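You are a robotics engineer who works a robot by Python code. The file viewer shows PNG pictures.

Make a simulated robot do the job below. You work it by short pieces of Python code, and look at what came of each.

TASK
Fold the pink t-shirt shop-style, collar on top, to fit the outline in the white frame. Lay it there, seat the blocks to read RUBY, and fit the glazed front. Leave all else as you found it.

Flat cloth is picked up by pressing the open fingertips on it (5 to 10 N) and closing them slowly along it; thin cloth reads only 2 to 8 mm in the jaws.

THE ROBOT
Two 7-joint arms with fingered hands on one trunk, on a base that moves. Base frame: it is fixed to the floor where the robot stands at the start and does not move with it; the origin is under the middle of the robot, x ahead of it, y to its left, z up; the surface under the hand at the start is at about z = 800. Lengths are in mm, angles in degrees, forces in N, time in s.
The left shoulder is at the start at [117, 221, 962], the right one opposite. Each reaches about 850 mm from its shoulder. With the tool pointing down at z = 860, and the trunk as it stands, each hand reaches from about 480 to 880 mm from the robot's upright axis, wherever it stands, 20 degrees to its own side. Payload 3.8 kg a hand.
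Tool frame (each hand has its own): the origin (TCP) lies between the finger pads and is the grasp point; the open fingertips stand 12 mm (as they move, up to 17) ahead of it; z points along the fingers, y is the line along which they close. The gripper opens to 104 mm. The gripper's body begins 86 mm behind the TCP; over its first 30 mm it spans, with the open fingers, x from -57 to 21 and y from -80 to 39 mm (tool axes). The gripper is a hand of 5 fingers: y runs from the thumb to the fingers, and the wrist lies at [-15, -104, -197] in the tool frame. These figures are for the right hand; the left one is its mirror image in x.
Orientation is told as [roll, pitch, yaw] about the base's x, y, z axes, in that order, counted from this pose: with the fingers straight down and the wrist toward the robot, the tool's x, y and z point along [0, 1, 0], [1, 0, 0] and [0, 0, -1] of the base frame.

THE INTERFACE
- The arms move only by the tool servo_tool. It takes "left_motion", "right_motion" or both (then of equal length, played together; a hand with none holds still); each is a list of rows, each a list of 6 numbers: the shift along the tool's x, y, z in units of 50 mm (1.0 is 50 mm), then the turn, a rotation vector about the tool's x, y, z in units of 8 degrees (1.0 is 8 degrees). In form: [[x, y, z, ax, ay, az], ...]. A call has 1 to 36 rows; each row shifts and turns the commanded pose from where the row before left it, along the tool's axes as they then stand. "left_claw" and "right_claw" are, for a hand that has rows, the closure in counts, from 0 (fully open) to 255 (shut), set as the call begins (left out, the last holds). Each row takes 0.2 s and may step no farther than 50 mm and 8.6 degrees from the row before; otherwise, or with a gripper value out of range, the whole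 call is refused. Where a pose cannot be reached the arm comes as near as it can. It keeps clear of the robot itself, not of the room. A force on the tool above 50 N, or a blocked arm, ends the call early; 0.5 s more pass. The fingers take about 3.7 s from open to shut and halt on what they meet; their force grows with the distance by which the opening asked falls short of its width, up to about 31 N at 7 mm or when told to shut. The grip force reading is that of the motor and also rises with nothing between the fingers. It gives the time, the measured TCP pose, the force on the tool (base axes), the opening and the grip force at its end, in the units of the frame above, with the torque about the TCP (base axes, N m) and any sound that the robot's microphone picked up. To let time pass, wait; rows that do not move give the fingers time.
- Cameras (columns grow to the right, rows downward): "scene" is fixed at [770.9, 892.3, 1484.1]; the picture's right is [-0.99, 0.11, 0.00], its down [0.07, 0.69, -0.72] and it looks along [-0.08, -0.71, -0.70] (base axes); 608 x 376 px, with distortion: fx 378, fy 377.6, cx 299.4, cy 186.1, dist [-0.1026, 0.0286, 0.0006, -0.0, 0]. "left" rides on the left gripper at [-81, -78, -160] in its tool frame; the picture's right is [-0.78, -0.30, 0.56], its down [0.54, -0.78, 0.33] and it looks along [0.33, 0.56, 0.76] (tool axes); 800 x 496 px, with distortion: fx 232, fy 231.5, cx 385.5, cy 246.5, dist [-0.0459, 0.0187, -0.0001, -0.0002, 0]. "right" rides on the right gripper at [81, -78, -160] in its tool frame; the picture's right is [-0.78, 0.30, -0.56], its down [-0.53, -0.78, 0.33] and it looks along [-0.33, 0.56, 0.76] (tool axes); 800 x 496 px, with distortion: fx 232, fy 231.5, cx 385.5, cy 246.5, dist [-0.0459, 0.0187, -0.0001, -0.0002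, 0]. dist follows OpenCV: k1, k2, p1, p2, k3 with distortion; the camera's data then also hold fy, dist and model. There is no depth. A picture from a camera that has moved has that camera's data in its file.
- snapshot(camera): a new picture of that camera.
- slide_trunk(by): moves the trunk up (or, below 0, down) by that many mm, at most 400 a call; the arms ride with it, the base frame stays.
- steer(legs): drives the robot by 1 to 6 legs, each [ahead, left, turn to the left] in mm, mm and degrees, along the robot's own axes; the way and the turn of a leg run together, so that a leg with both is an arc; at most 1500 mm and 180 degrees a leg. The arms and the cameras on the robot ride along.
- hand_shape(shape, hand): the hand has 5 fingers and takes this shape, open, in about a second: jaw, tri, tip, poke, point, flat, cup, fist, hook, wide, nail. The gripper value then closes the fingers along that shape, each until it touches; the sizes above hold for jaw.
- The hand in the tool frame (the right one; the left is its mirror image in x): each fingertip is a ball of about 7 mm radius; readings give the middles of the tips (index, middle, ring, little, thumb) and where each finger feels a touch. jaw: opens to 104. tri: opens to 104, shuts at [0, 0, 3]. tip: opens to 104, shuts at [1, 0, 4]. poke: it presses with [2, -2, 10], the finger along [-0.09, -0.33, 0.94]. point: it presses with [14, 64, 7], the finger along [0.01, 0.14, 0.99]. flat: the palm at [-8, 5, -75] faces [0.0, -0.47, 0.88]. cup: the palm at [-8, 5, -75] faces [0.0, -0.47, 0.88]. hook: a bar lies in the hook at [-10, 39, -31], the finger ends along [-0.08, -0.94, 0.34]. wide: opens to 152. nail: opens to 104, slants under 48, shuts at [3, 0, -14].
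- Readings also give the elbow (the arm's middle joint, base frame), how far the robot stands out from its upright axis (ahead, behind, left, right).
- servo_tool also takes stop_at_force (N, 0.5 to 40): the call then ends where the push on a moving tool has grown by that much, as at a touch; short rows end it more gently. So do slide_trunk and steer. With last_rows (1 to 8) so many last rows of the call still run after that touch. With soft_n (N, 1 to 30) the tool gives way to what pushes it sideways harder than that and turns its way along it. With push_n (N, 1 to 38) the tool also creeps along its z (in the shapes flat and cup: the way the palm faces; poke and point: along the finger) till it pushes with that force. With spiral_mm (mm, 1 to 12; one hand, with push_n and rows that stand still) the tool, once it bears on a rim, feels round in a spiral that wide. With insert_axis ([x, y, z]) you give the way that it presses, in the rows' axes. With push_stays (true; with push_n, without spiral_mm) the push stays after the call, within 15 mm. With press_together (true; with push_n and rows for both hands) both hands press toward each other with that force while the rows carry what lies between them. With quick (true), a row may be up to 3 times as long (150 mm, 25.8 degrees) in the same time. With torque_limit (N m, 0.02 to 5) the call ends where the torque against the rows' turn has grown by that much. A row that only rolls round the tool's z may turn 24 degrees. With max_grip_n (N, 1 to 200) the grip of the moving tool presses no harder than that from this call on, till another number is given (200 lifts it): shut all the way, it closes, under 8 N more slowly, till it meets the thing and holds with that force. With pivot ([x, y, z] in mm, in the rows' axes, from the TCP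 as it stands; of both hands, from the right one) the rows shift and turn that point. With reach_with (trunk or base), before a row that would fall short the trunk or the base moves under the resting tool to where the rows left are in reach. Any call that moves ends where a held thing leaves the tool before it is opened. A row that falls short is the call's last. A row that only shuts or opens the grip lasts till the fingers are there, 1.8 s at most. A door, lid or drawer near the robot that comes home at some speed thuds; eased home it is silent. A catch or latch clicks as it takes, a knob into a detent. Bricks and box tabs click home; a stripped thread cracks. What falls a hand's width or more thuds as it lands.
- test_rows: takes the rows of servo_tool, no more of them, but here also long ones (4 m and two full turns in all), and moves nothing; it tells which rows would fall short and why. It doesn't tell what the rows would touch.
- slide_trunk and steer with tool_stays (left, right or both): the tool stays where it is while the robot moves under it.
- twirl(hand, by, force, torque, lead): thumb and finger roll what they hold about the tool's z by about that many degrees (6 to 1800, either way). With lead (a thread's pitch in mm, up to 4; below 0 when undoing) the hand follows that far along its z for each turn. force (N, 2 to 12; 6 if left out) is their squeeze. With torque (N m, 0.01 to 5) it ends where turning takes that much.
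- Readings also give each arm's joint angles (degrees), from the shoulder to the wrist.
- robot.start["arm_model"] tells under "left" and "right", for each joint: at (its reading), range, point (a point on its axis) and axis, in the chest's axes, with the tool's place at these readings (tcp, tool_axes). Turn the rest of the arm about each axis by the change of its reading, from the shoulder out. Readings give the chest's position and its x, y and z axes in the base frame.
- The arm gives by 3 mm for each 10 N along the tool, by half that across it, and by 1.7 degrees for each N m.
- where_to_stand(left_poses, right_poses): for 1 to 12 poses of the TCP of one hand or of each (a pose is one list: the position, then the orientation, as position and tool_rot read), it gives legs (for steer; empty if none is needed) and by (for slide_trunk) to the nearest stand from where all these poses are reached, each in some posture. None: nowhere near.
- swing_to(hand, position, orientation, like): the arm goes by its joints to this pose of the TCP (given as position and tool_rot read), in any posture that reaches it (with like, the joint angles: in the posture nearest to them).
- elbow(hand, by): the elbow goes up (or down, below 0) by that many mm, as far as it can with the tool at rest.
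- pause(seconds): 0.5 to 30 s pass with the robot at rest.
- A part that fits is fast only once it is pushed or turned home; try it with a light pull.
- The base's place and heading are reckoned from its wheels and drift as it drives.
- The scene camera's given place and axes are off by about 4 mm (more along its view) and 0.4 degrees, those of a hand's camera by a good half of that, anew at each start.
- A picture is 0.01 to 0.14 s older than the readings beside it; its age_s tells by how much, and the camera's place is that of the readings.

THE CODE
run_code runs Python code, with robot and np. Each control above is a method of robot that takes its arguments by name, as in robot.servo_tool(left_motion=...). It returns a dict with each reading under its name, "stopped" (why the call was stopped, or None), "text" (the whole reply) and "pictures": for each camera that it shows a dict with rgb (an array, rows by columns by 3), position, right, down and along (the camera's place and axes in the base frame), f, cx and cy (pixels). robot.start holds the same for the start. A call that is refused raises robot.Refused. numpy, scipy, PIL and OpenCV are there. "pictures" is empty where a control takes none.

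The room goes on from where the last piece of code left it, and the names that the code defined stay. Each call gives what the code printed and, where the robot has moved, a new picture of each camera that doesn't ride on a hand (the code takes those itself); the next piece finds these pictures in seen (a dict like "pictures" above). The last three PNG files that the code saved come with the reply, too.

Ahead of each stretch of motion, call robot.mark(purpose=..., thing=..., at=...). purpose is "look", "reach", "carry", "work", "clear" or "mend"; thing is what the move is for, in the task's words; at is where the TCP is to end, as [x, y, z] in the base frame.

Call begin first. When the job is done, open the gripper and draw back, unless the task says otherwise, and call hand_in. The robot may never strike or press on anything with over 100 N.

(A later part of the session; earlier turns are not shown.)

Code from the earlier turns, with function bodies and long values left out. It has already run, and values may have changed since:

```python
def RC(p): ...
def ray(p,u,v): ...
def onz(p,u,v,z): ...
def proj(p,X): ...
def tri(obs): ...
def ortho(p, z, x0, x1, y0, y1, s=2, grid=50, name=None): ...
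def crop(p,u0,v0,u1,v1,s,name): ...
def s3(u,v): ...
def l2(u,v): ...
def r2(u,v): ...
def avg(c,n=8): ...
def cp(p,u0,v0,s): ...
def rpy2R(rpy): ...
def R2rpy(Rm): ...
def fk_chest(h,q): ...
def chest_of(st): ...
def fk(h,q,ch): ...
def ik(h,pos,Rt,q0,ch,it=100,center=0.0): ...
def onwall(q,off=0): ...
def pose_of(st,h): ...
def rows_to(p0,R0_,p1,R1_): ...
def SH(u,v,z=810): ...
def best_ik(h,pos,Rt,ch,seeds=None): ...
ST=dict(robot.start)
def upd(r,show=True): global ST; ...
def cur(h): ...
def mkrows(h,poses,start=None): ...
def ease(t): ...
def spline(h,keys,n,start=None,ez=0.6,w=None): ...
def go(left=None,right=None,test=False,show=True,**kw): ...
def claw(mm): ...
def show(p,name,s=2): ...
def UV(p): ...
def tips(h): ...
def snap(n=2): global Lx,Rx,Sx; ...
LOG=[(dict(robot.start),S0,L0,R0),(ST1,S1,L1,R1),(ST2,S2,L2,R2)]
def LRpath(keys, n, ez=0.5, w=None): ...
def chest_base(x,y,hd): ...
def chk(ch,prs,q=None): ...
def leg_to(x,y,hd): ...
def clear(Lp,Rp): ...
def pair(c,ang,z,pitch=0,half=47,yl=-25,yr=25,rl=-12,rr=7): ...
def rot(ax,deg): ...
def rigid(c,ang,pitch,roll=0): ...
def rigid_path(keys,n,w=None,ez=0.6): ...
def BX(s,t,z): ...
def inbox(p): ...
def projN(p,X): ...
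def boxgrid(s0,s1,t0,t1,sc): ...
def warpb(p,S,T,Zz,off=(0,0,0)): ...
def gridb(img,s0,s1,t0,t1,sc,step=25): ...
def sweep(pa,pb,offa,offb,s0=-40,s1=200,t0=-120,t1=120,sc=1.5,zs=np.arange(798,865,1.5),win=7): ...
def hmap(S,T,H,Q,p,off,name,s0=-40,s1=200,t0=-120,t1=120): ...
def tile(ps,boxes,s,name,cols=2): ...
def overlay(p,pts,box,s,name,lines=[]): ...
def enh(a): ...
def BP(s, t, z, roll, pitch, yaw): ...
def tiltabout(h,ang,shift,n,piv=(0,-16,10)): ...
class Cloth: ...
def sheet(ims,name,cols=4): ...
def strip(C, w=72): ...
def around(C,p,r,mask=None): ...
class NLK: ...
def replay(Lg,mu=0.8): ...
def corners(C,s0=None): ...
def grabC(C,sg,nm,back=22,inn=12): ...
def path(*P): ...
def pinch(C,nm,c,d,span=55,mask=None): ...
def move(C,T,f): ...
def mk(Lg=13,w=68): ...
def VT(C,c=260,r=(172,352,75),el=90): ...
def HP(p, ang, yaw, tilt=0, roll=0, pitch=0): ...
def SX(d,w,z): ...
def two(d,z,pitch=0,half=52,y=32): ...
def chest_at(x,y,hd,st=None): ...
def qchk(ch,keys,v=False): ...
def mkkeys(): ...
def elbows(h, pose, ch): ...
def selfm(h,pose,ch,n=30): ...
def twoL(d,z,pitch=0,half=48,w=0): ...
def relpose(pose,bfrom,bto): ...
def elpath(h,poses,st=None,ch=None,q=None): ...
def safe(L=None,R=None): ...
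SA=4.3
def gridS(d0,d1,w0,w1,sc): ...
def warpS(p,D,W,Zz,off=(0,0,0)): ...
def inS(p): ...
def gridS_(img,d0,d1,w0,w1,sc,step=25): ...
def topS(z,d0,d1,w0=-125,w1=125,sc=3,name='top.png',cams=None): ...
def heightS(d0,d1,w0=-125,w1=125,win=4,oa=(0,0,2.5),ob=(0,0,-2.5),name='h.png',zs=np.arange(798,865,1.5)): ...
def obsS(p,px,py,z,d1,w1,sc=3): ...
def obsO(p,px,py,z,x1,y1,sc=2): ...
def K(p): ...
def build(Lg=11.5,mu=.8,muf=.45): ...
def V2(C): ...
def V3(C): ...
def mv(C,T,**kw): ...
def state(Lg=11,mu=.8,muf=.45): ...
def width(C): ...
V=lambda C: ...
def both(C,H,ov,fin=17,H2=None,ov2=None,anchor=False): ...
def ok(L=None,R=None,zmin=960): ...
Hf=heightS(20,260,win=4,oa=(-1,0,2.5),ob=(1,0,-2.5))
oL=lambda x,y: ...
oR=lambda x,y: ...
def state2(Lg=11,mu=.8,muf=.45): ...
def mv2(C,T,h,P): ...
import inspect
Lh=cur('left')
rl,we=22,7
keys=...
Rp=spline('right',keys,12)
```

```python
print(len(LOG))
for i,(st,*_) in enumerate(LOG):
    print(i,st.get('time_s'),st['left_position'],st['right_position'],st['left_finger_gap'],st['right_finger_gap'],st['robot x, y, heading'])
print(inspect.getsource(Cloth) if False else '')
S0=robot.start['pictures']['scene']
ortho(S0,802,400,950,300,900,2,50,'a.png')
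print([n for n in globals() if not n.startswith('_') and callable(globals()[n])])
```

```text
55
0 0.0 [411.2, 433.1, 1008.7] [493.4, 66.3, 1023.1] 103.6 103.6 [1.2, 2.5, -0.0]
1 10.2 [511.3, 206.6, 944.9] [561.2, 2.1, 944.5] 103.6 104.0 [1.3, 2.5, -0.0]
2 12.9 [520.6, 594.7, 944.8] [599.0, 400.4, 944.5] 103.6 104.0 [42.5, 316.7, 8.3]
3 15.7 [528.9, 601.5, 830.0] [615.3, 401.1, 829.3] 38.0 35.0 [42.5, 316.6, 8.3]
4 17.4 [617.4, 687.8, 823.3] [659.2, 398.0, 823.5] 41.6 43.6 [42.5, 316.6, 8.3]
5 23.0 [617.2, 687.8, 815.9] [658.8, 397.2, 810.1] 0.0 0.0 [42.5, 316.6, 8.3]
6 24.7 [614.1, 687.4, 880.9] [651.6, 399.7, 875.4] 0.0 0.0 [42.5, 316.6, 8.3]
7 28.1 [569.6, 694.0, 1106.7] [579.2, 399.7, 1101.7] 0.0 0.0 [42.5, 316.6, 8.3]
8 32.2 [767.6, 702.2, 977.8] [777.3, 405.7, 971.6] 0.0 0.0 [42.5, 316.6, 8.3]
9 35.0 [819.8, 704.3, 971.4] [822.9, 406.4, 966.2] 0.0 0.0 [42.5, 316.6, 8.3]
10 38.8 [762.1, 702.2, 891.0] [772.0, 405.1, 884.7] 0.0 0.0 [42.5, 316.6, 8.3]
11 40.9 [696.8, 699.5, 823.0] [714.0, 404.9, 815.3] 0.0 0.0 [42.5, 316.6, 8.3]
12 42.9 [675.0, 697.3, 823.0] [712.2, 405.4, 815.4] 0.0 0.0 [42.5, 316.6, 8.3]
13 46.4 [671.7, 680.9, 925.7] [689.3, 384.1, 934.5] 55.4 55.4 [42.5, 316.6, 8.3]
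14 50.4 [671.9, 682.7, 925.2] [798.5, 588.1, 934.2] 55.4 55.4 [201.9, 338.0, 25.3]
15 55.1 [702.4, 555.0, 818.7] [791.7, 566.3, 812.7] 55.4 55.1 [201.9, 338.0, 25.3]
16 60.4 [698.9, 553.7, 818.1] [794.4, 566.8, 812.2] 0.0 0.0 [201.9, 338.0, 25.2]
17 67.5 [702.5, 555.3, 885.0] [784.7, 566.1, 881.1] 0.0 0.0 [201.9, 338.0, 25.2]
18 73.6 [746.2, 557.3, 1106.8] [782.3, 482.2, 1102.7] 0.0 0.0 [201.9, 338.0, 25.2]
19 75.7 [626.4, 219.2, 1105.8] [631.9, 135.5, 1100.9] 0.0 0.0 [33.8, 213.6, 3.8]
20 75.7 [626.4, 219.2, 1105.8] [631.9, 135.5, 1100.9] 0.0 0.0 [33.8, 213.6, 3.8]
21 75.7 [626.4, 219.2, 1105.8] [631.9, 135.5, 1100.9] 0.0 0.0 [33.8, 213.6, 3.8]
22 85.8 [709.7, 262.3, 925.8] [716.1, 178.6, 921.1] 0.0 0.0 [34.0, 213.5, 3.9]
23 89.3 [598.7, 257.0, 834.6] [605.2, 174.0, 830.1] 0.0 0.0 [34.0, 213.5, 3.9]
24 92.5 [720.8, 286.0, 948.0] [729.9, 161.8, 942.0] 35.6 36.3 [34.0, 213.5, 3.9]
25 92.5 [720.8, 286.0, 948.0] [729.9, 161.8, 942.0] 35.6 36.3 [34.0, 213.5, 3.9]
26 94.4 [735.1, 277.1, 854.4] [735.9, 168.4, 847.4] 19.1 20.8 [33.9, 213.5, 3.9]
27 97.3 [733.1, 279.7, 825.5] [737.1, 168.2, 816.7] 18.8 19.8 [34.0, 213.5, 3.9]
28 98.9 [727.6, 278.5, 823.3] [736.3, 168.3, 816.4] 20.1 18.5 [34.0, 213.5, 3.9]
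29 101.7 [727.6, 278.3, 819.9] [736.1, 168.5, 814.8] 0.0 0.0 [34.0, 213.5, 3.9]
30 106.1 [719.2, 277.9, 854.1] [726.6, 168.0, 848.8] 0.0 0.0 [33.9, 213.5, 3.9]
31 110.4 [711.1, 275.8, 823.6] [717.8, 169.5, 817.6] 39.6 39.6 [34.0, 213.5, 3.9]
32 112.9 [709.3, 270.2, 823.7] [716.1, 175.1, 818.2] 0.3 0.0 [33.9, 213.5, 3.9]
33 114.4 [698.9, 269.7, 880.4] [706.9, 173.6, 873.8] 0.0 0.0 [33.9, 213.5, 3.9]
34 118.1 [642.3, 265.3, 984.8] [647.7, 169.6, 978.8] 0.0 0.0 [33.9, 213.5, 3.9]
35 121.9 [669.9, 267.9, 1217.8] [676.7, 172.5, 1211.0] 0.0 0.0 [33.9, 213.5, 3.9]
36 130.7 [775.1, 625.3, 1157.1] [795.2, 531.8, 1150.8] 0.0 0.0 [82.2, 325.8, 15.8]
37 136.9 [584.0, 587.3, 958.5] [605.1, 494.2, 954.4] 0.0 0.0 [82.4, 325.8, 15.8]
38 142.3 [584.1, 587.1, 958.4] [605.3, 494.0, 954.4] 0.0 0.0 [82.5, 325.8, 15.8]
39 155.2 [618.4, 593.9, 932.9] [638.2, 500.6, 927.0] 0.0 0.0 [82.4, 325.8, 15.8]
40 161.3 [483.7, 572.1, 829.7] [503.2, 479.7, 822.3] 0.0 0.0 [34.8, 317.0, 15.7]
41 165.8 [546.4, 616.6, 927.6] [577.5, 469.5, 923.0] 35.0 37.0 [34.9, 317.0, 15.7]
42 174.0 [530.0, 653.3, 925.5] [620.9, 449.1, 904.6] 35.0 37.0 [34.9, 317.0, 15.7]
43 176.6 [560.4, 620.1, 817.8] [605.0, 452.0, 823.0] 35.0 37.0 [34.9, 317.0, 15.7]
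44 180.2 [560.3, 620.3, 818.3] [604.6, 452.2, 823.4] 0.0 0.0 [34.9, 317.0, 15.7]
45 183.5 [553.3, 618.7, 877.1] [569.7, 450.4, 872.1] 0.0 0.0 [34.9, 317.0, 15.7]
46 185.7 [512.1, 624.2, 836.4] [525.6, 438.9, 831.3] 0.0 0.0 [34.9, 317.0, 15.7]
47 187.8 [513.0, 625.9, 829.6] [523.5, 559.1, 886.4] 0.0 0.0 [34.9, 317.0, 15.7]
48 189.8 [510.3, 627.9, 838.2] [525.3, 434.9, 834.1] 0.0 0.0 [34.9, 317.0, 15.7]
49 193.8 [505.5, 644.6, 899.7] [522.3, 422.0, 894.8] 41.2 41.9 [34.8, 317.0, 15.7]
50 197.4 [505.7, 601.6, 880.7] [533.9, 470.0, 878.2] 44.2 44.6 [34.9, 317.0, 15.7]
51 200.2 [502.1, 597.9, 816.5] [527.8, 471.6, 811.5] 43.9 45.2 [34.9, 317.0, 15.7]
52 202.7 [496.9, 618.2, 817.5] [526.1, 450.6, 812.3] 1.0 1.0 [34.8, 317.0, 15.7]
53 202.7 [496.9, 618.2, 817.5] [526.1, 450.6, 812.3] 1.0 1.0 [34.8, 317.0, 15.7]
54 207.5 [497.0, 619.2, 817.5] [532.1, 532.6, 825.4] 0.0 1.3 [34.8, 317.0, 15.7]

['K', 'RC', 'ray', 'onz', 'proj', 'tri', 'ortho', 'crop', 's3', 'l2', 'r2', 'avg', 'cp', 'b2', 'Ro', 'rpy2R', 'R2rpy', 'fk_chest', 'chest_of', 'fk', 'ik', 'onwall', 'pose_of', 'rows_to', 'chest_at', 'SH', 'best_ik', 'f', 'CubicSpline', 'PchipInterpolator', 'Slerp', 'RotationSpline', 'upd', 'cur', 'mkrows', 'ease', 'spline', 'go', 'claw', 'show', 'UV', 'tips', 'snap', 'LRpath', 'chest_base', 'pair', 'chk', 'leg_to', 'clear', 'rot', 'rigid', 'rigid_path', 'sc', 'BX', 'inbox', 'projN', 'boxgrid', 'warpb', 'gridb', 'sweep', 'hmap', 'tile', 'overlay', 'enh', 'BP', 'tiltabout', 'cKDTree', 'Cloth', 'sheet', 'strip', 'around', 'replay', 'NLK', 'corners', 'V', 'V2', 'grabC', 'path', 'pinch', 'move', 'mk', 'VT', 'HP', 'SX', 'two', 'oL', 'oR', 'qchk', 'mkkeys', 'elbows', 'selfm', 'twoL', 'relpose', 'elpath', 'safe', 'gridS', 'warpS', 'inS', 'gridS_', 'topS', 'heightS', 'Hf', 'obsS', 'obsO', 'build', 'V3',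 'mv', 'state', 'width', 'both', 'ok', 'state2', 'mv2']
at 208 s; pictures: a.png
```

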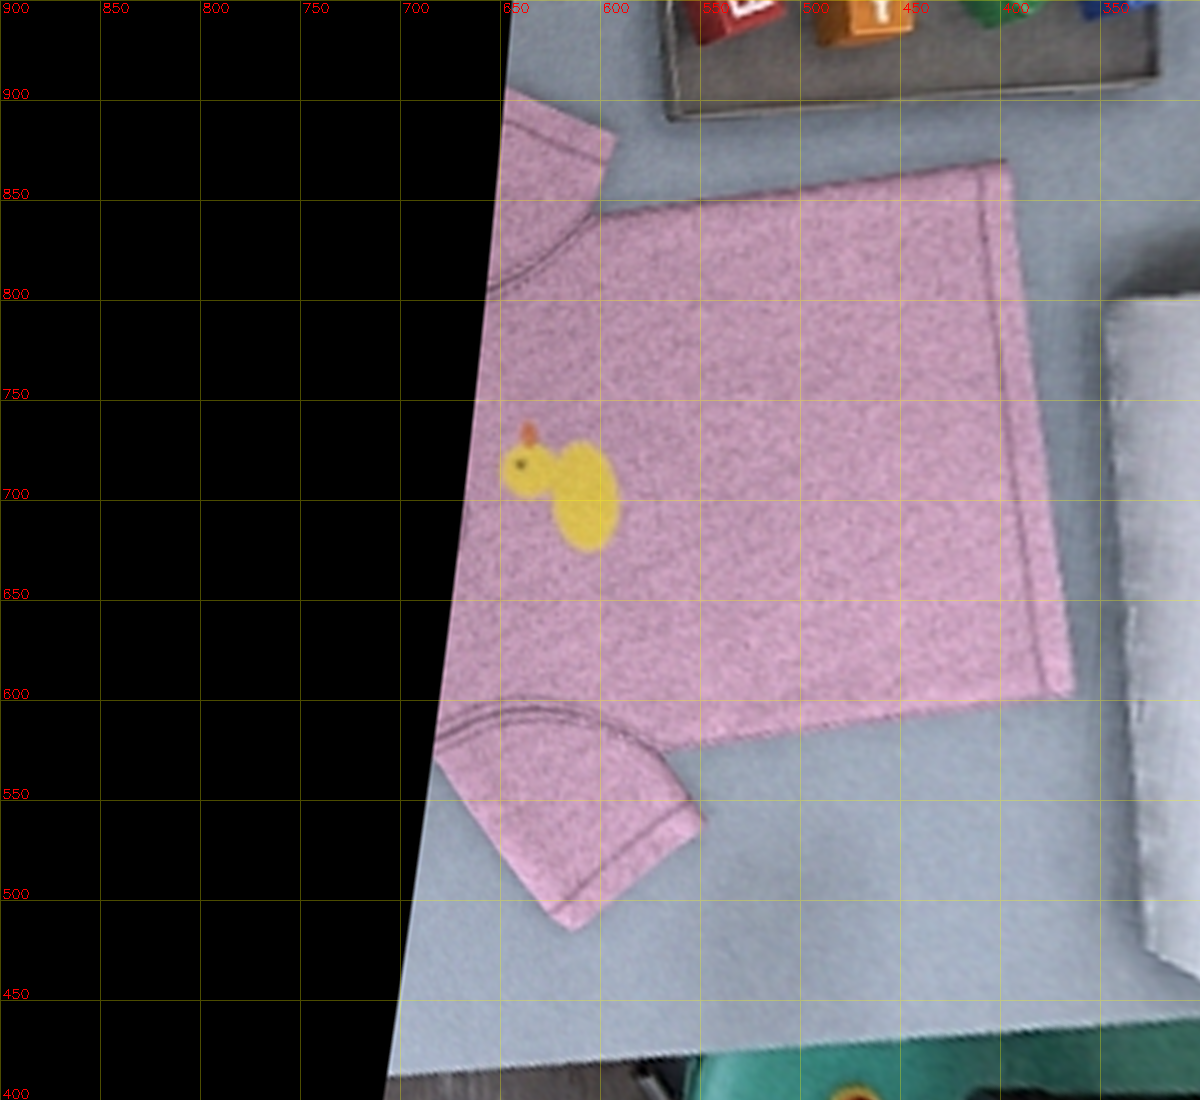

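```python
keys=[HP(SX(132,8,824),SA,82,0,19)]
Rp=spline('right',keys,7)
print(inS(ST['right_position']))
if ok(None,Rp,955):
    robot.mark(purpose='mend',thing='pink t-shirt (let go of the right sleeve)',at=list(map(float,keys[-1][0])))
    r=go(None,Rp,right_claw=claw(36))
    snap(2)
    crop(Rx,250,180,490,400,5,'a.png')
    crop(Sx,265,255,465,365,6,'b.png')
    topS(803,-10,420,-160,160,2,'c.png',cams=(Lx,Rx,Sx))
```

```text
[132.9   5.2 825.4]
right err 0.0 lowest elbow [485.  40. 962.] max y 48.0 end [487.  48. 966.] q end [113.  39. -89. 109.  96. -36.  -2.] max q4 110.0
t 209.3 stopped: None
  left [497.0, 619.2, 817.5] [0.0, -0.2, -77.6] F [-1.4, -0.9, 6.6] gap 0.0 gf 31.1 el [192.0, 836.1, 926.9] q [96.9, 58.3, -62.2, 102.3, 113.7, -81.9, -49.9]
  right [530.7, 536.3, 823.6] [2.9, -19.1, 85.9] F [-1.3, 0.0, 1.6] gap 35.6 gf 0.0 el [487.9, 48.0, 964.9] q [113.2, 39.1, -88.7, 108.7, 96.3, -35.6, -2.7]
 extra {"right joints allow a turn about the tool's z of": [170.0, -160.0], 'stops so far': 1}
at 209 s; pictures: scene, a.png, b.png, c.png
```

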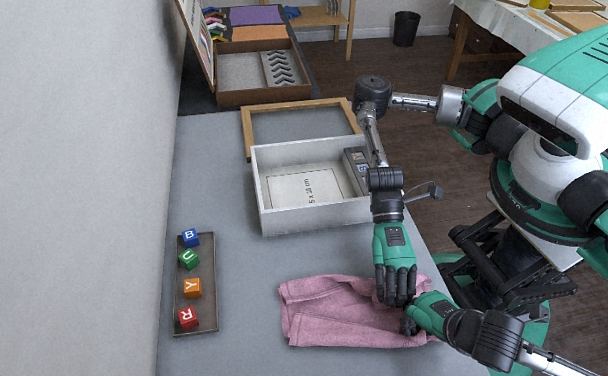

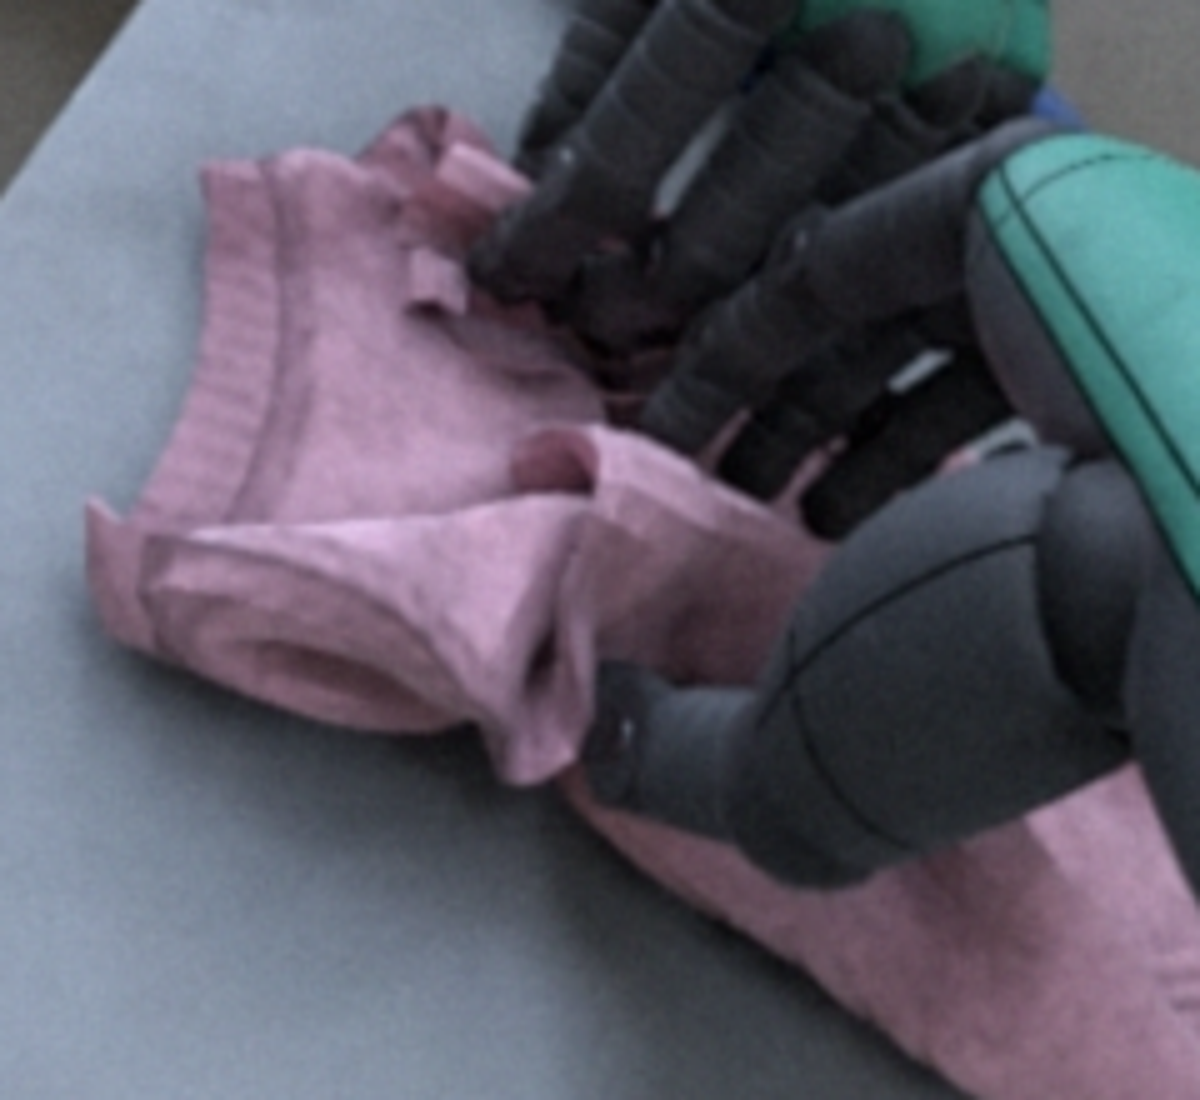

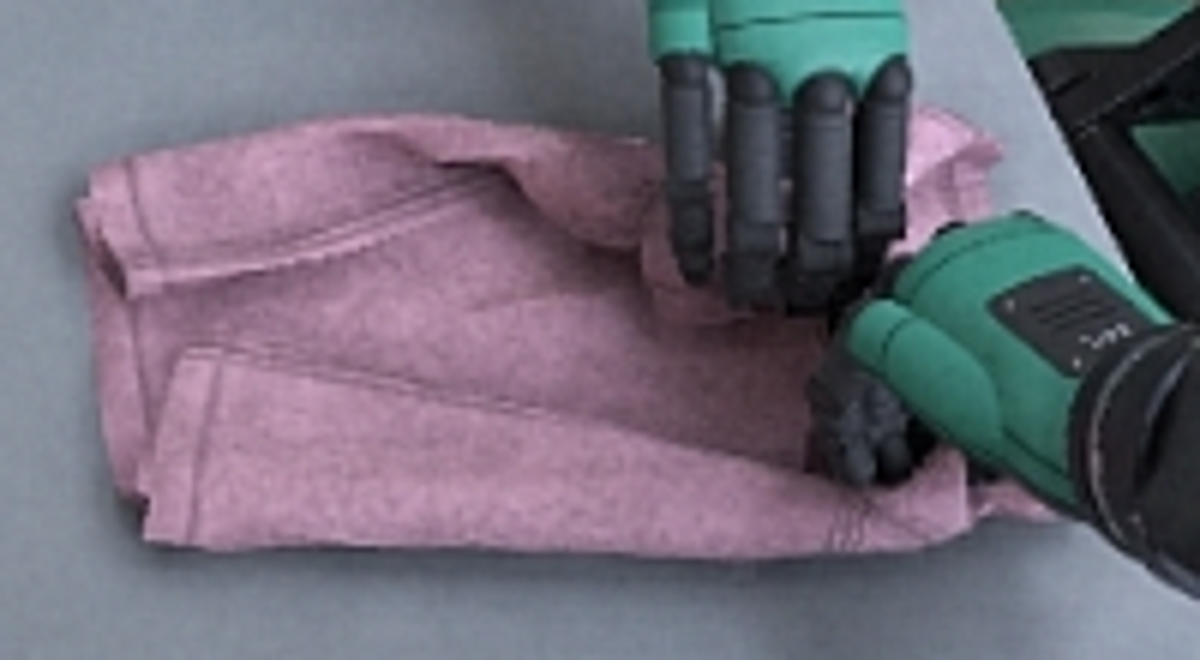

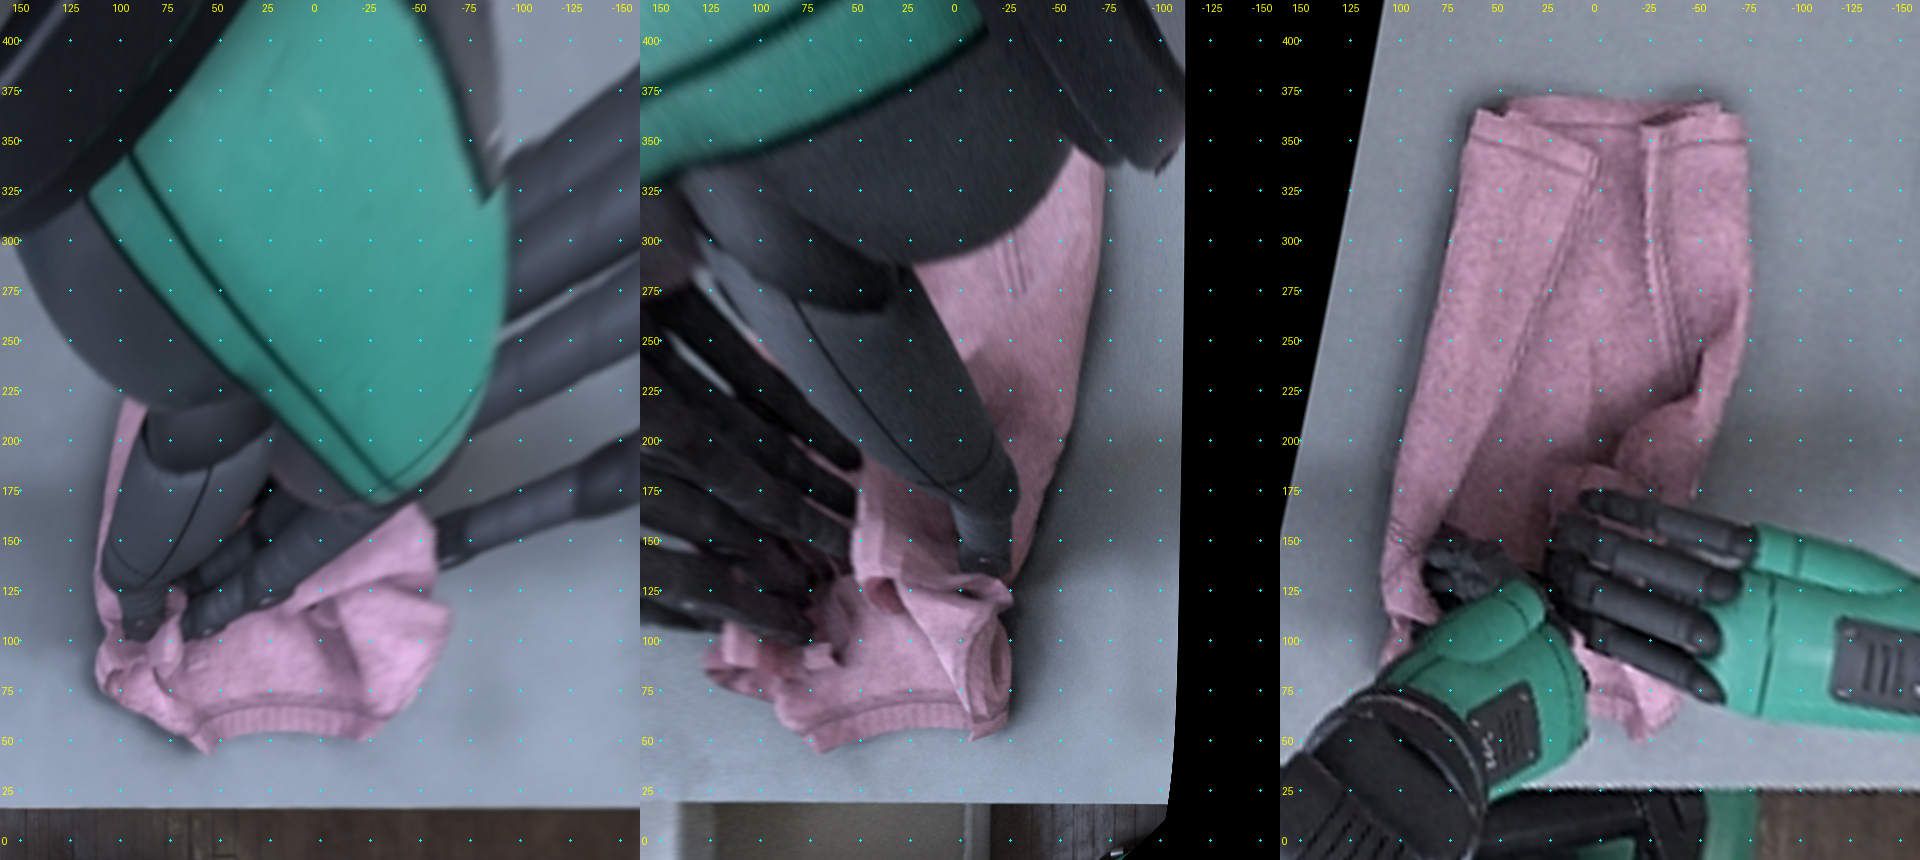

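```python
keys=[HP(SX(133,3,858),SA,82,0,17),HP(SX(150,-25,895),SA,80,0,8)]
Rp=spline('right',keys,7)
if ok(None,Rp,955):
    robot.mark(purpose='mend',thing='pink t-shirt (lift clear of the right sleeve)',at=list(map(float,keys[-1][0])))
    r=go(None,Rp)
    snap(2)
    crop(Rx,270,200,510,420,5,'a.png')
    crop(Sx,265,255,465,365,6,'b.png')
    topS(803,-10,420,-160,160,2,'c.png',cams=(Lx,Rx,Sx))
```

```text
right err 0.0 lowest elbow [487.  49. 970.] max y 57.0 end [ 486.   57. 1010.] q end [123.  37. -84. 102. 104. -56.  -2.] max q4 108.0
t 211.1 stopped: None
  left [497.1, 619.3, 817.5] [0.0, -0.2, -77.6] F [-1.2, -0.8, 6.6] gap 0.0 gf 31.3 el [191.0, 835.0, 928.1] q [96.7, 58.3, -62.2, 102.3, 113.7, -81.8, -50.0]
  right [551.4, 504.2, 895.3] [1.2, -7.7, 84.5] F [-0.9, 0.6, 0.8] gap 35.3 gf 0.1 el [485.1, 57.9, 1016.0] q [124.1, 36.7, -85.1, 101.7, 105.1, -55.1, -2.9]
 extra {"right joints allow a turn about the tool's z of": [200.0, -110.0], 'stops so far': 1}
at 211 s; pictures: scene, a.png, b.png, c.png
```

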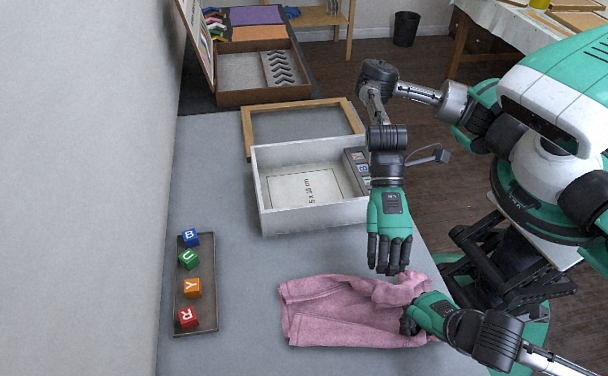

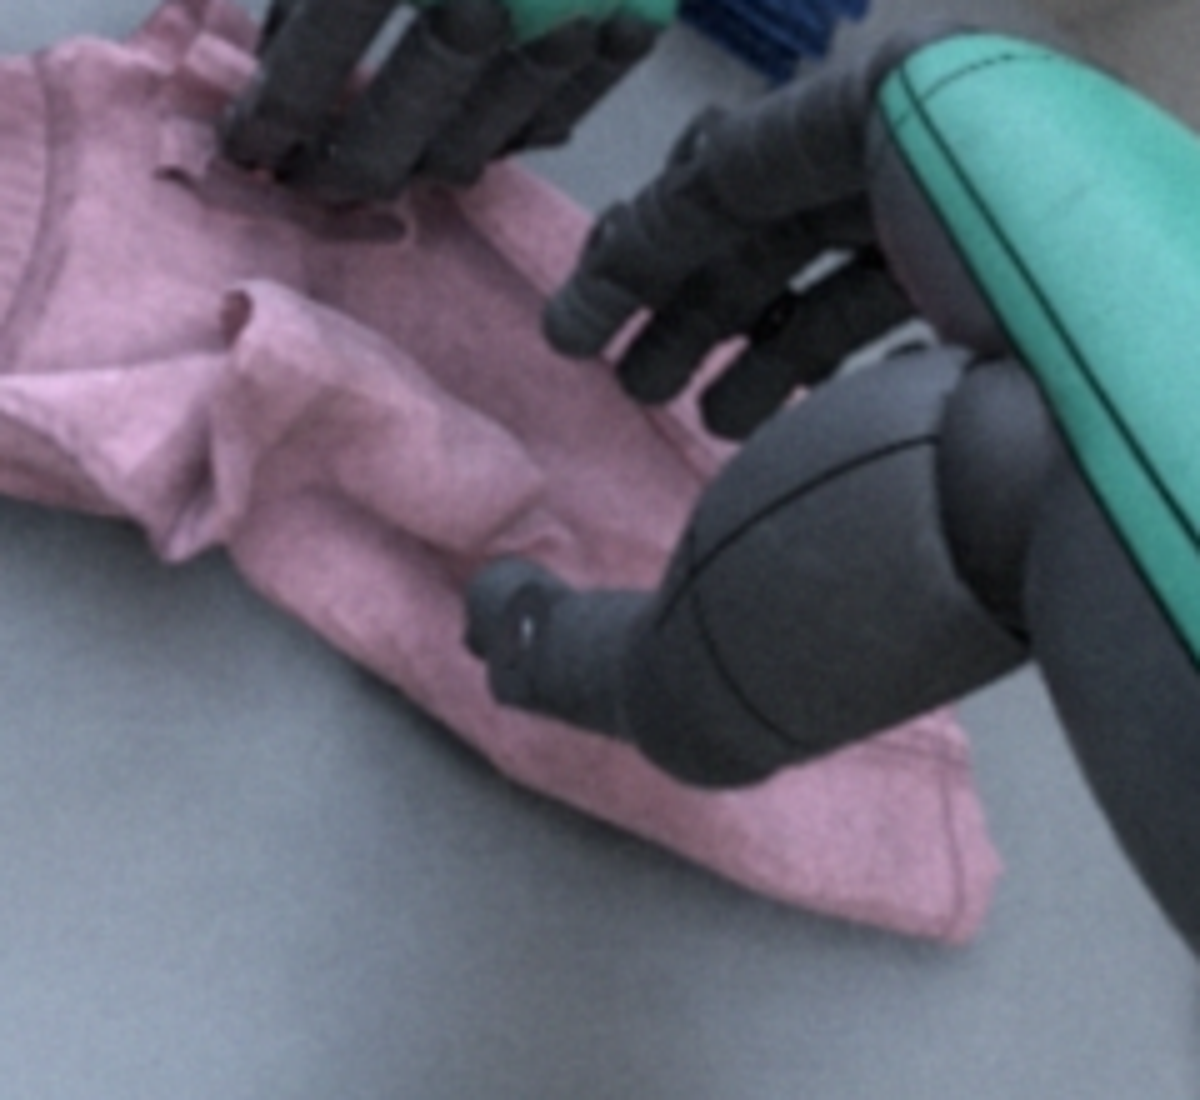

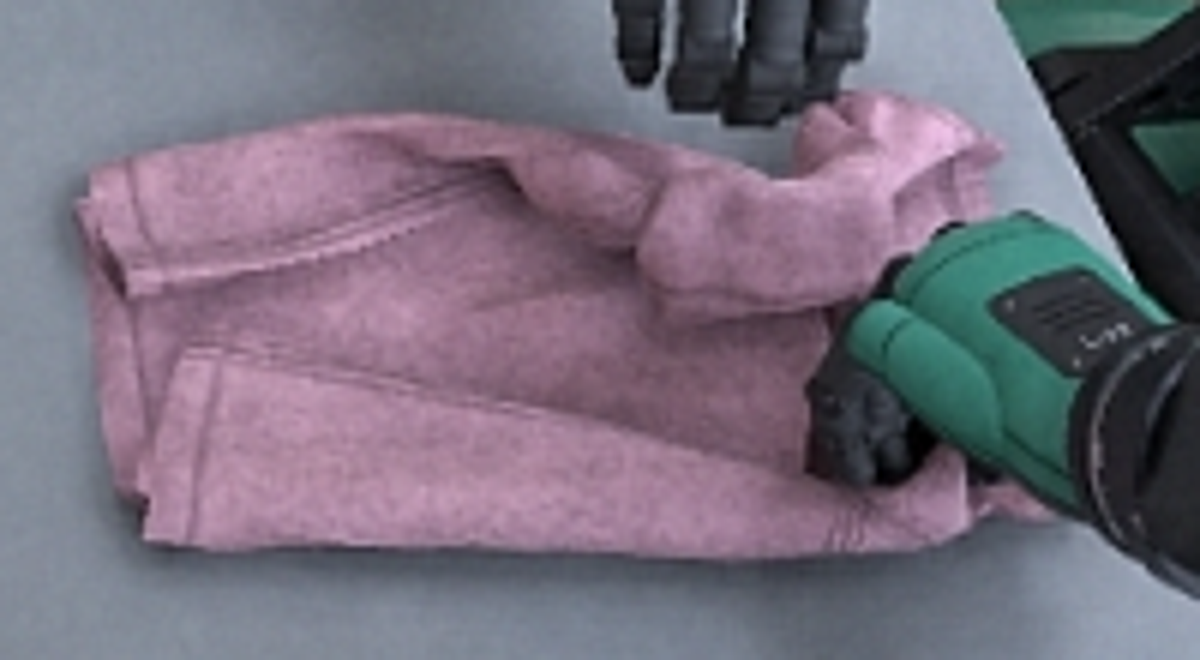

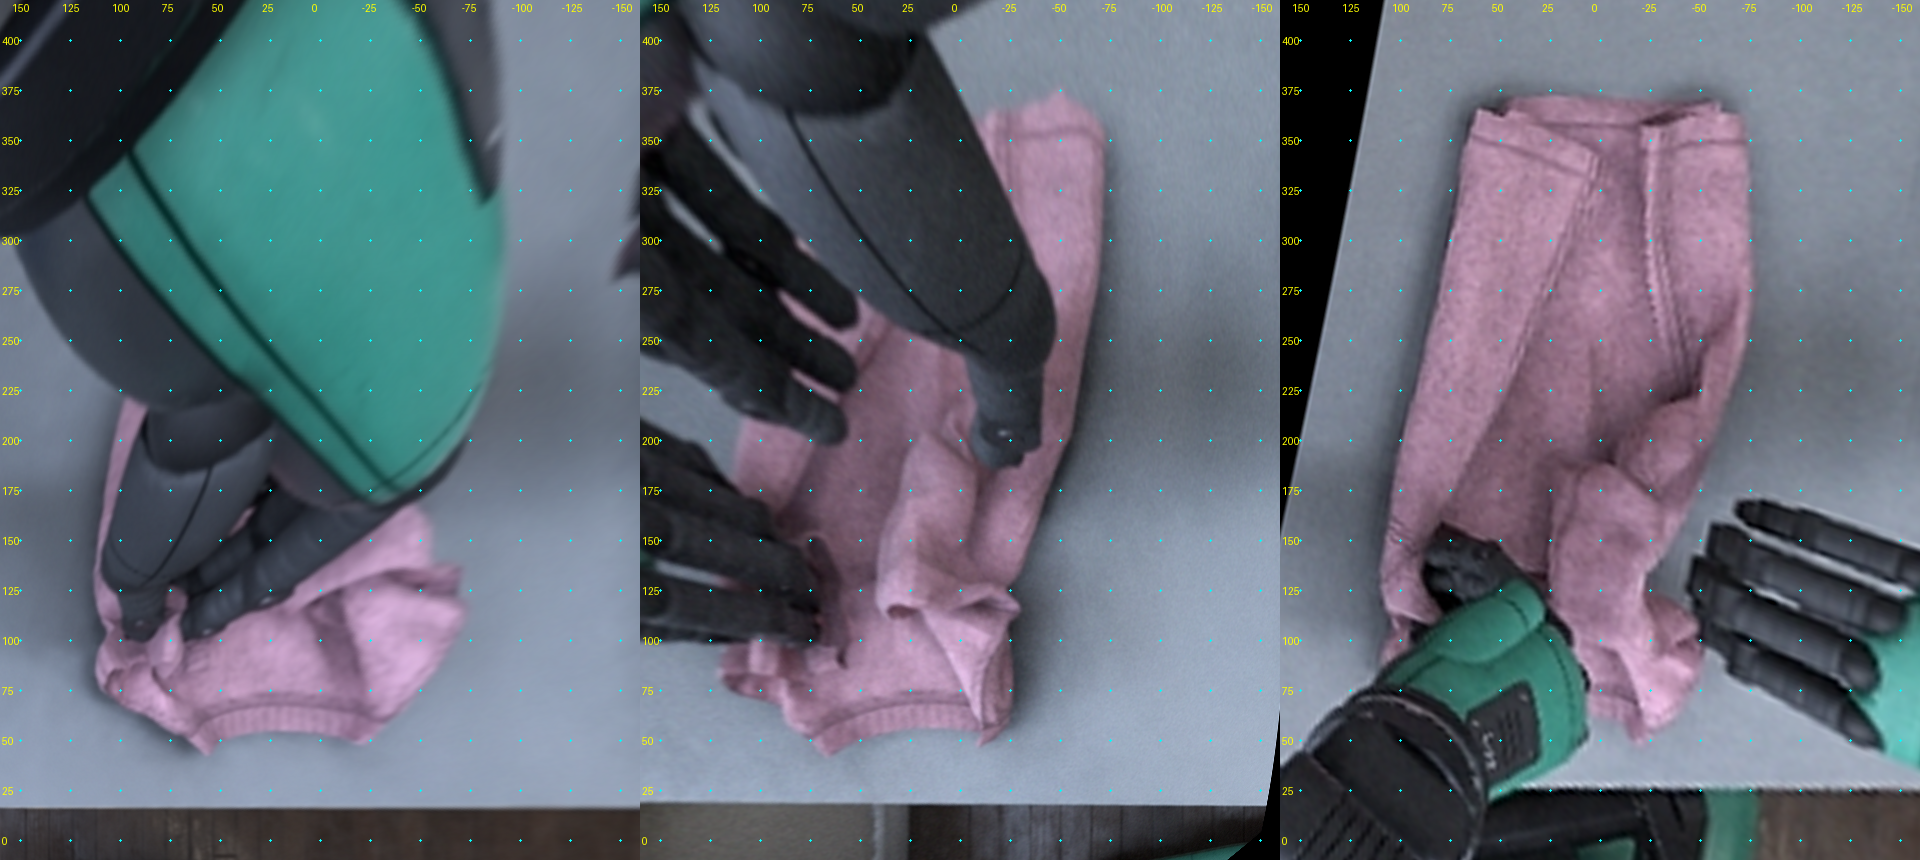

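```python
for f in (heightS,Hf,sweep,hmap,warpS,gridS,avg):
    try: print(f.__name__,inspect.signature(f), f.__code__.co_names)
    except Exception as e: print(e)
crop(Lx,310,150,470,330,6,'a.png')
crop(Rx,230,190,430,370,6,'b.png')
crop(Sx,340,260,450,350,10,'c.png')
```

```text
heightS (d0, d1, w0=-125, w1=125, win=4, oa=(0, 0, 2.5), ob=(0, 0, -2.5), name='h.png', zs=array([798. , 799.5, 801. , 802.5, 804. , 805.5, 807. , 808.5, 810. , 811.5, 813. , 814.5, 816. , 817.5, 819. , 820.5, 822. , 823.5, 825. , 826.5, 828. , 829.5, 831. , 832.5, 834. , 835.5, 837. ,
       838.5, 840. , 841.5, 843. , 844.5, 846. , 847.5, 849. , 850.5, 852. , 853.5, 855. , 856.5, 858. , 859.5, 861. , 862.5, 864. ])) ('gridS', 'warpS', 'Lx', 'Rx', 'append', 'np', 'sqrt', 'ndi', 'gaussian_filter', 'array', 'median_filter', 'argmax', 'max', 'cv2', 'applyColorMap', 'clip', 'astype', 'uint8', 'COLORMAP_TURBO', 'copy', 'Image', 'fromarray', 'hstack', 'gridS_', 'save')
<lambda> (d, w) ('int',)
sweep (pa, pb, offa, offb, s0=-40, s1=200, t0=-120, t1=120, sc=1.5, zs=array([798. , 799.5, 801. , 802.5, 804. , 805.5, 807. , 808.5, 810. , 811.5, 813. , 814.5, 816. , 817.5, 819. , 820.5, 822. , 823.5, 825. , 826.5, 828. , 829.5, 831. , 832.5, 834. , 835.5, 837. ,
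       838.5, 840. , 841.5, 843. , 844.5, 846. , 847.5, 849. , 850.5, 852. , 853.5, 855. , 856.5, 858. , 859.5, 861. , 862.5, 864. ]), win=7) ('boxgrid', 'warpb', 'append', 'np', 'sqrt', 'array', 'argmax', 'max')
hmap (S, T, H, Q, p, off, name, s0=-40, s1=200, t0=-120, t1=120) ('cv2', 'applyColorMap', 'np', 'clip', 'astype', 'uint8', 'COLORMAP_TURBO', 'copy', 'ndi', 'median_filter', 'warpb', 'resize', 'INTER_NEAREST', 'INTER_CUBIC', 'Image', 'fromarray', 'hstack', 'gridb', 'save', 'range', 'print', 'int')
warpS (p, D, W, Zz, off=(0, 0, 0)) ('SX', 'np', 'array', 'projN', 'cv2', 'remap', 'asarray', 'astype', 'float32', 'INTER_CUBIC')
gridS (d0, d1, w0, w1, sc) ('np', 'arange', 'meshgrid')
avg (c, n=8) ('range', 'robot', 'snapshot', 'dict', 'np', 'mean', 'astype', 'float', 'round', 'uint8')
at 211 s; pictures: a.png, b.png, c.png
```

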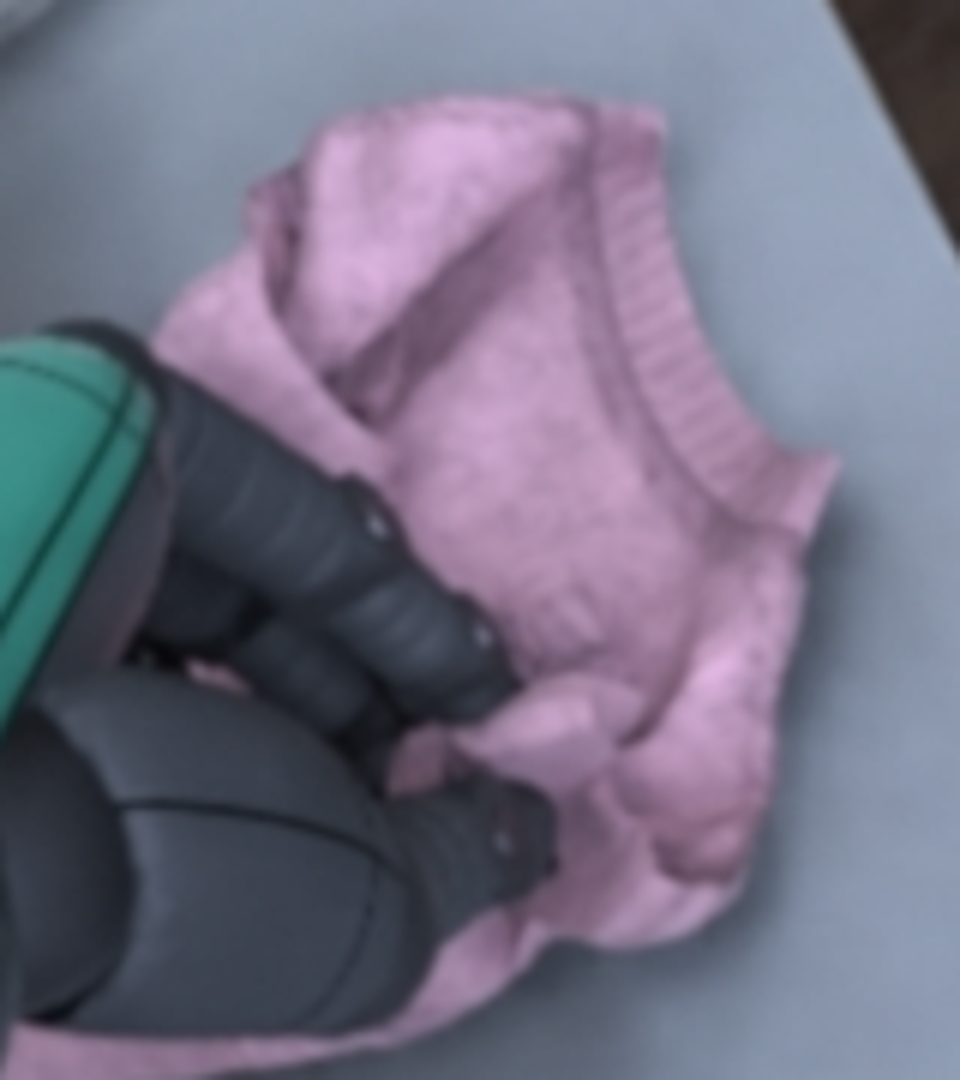

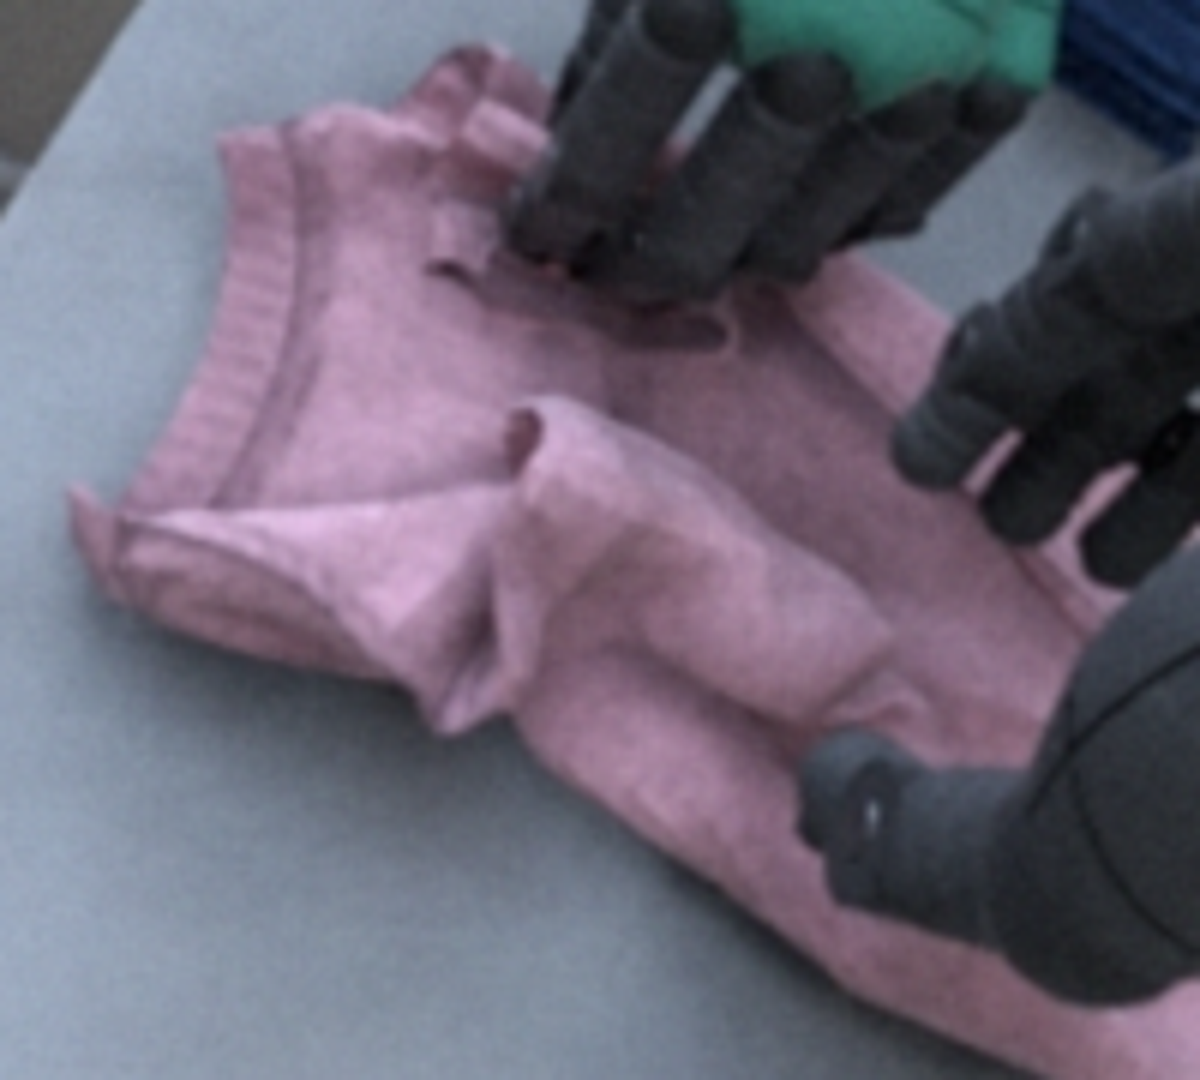

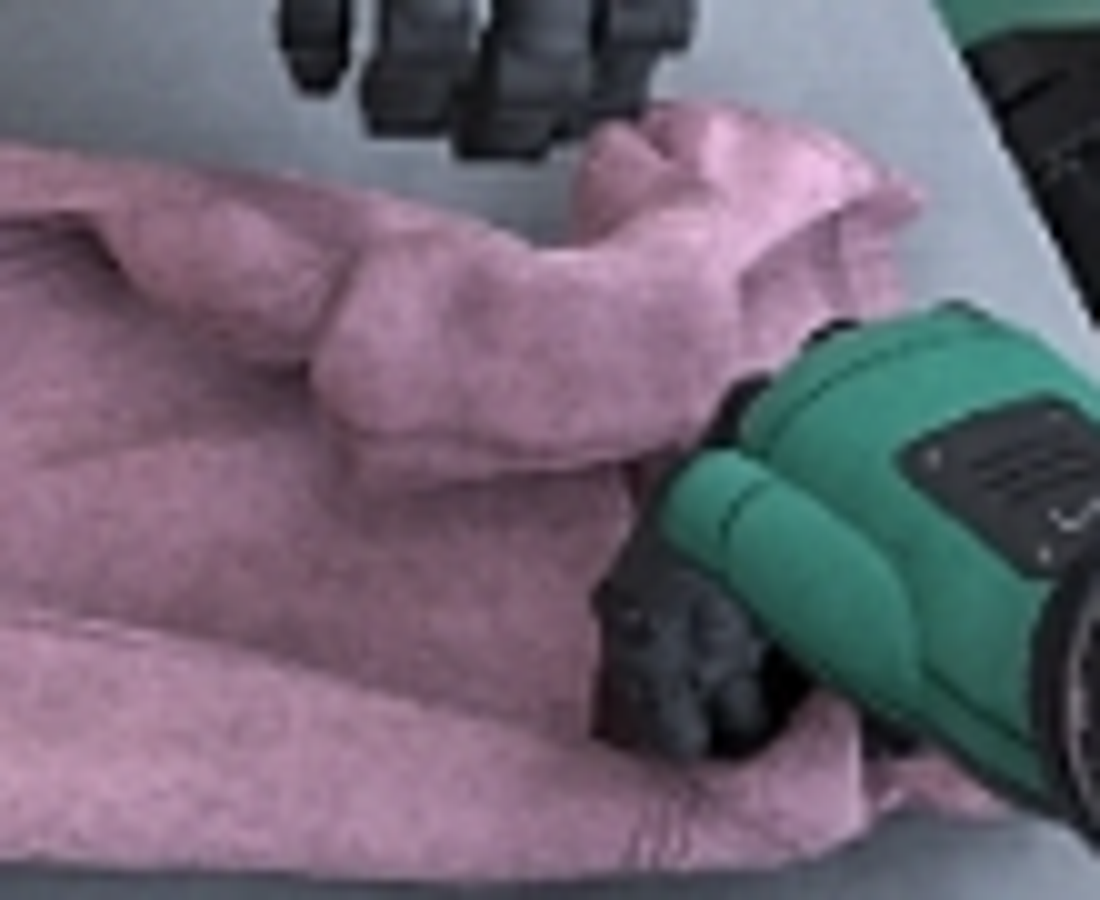

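```python
keys=[HP(SX(134,8,872),SA,82,0,16),HP(SX(131,10,839),SA,82,0,18)]
Rp=spline('right',keys,7); print(clear([cur('left')]*7,Rp)); ok(None,Rp,955)
k2=[HP(SX(129,0,872),SA,78,-10),HP(SX(126,-45,893),SA,72,0),HP(SX(126,-88,880),SA,68,4)]
R2=spline('right',k2,10,start=keys[-1])
for yw,tl in ((60,-30),(55,-33),(65,-28)):
    k3=[HP(SX(126,-45,888),SA,64,-12),HP(SX(128,0,866),SA,yw,tl*0.85),HP(SX(132,18,843),SA,yw,tl),HP(SX(126,5,825),SA,yw,tl)]
    R3=spline('right',k3,14,start=k2[-1])
    E,Q,e=elpath('right',Rp+R2+R3); print(yw,tl,e,E[-14:].round()[::3],E[-1].round(),Q[-1].round(), clear([cur('left')]*14,R3))
    p,R=k3[-1]; print('wrist',(p+R@np.array([-15,-104,-197])).round())
```

```text
[82, 71, 61, 56, 56, 51, 45]
right err 0.0 lowest elbow [487.  52. 983.] max y 62.0 end [487.  52. 983.] q end [117.  38. -90. 108.  98. -37.  -2.] max q4 108.0
60 -30 7.020952417665074e-06 [[ 468.   25. 1035.]
 [ 466.   19. 1032.]
 [ 467.   17. 1026.]
 [ 477.   30. 1007.]
 [ 482.   35.  974.]] [479.  27. 969.] [115.  43. -96. 127.  31. -38.  66.] [128, 126, 123, 117, 109, 101, 93, 84, 75, 68, 63, 55, 49, 47]
wrist [457. 356. 944.]
55 -33 1.3235774779747855e-05 [[ 469.   25. 1035.]
 [ 467.   19. 1032.]
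 [ 467.   17. 1026.]
 [ 477.   30. 1006.]
 [ 484.   40.  969.]] [481.  31. 963.] [113.  42. -96. 129.  21. -45.  76.] [128, 125, 120, 113, 105, 98, 91, 84, 78, 72, 66, 59, 52, 50]
wrist [439. 357. 934.]
65 -28 2.586234001278875e-06 [[ 468.   25. 1035.]
 [ 466.   18. 1032.]
 [ 467.   17. 1026.]
 [ 477.   29. 1007.]
 [ 481.   33.  978.]] [478.  25. 973.] [116.  44. -96. 124.  42. -33.  55.] [129, 127, 125, 119, 112, 104, 94, 83, 73, 65, 61, 53, 47, 45]
wrist [474. 354. 950.]
at 211 s; pictures: none, as the robot has not moved
```

```python
robot.mark(purpose='mend',thing='pink t-shirt (pinch the right sleeve alone)',at=list(map(float,keys[-1][0])))
r=go(None,Rp,right_claw=claw(38))
snap(1)
crop(Rx,250,180,490,400,5,'a.png')
crop(Sx,340,260,450,350,8,'b.png')
```

```text
t 213.0 stopped: None
  left [497.1, 619.2, 817.5] [0.0, -0.2, -77.6] F [-1.1, -0.6, 6.3] gap 0.0 gf 31.6 el [192.0, 836.0, 926.0] q [97.0, 58.3, -62.1, 102.4, 113.8, -82.0, -49.8]
  right [530.2, 536.5, 838.5] [2.9, -17.7, 85.5] F [-1.4, 0.4, 1.2] gap 37.0 gf 0.2 el [489.1, 52.0, 975.0] q [115.9, 38.3, -88.2, 108.2, 97.2, -38.2, -0.8]
 extra {"right joints allow a turn about the tool's z of": [170.0, -160.0], 'stops so far': 1}
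at 213 s; pictures: scene, a.png, b.png
```

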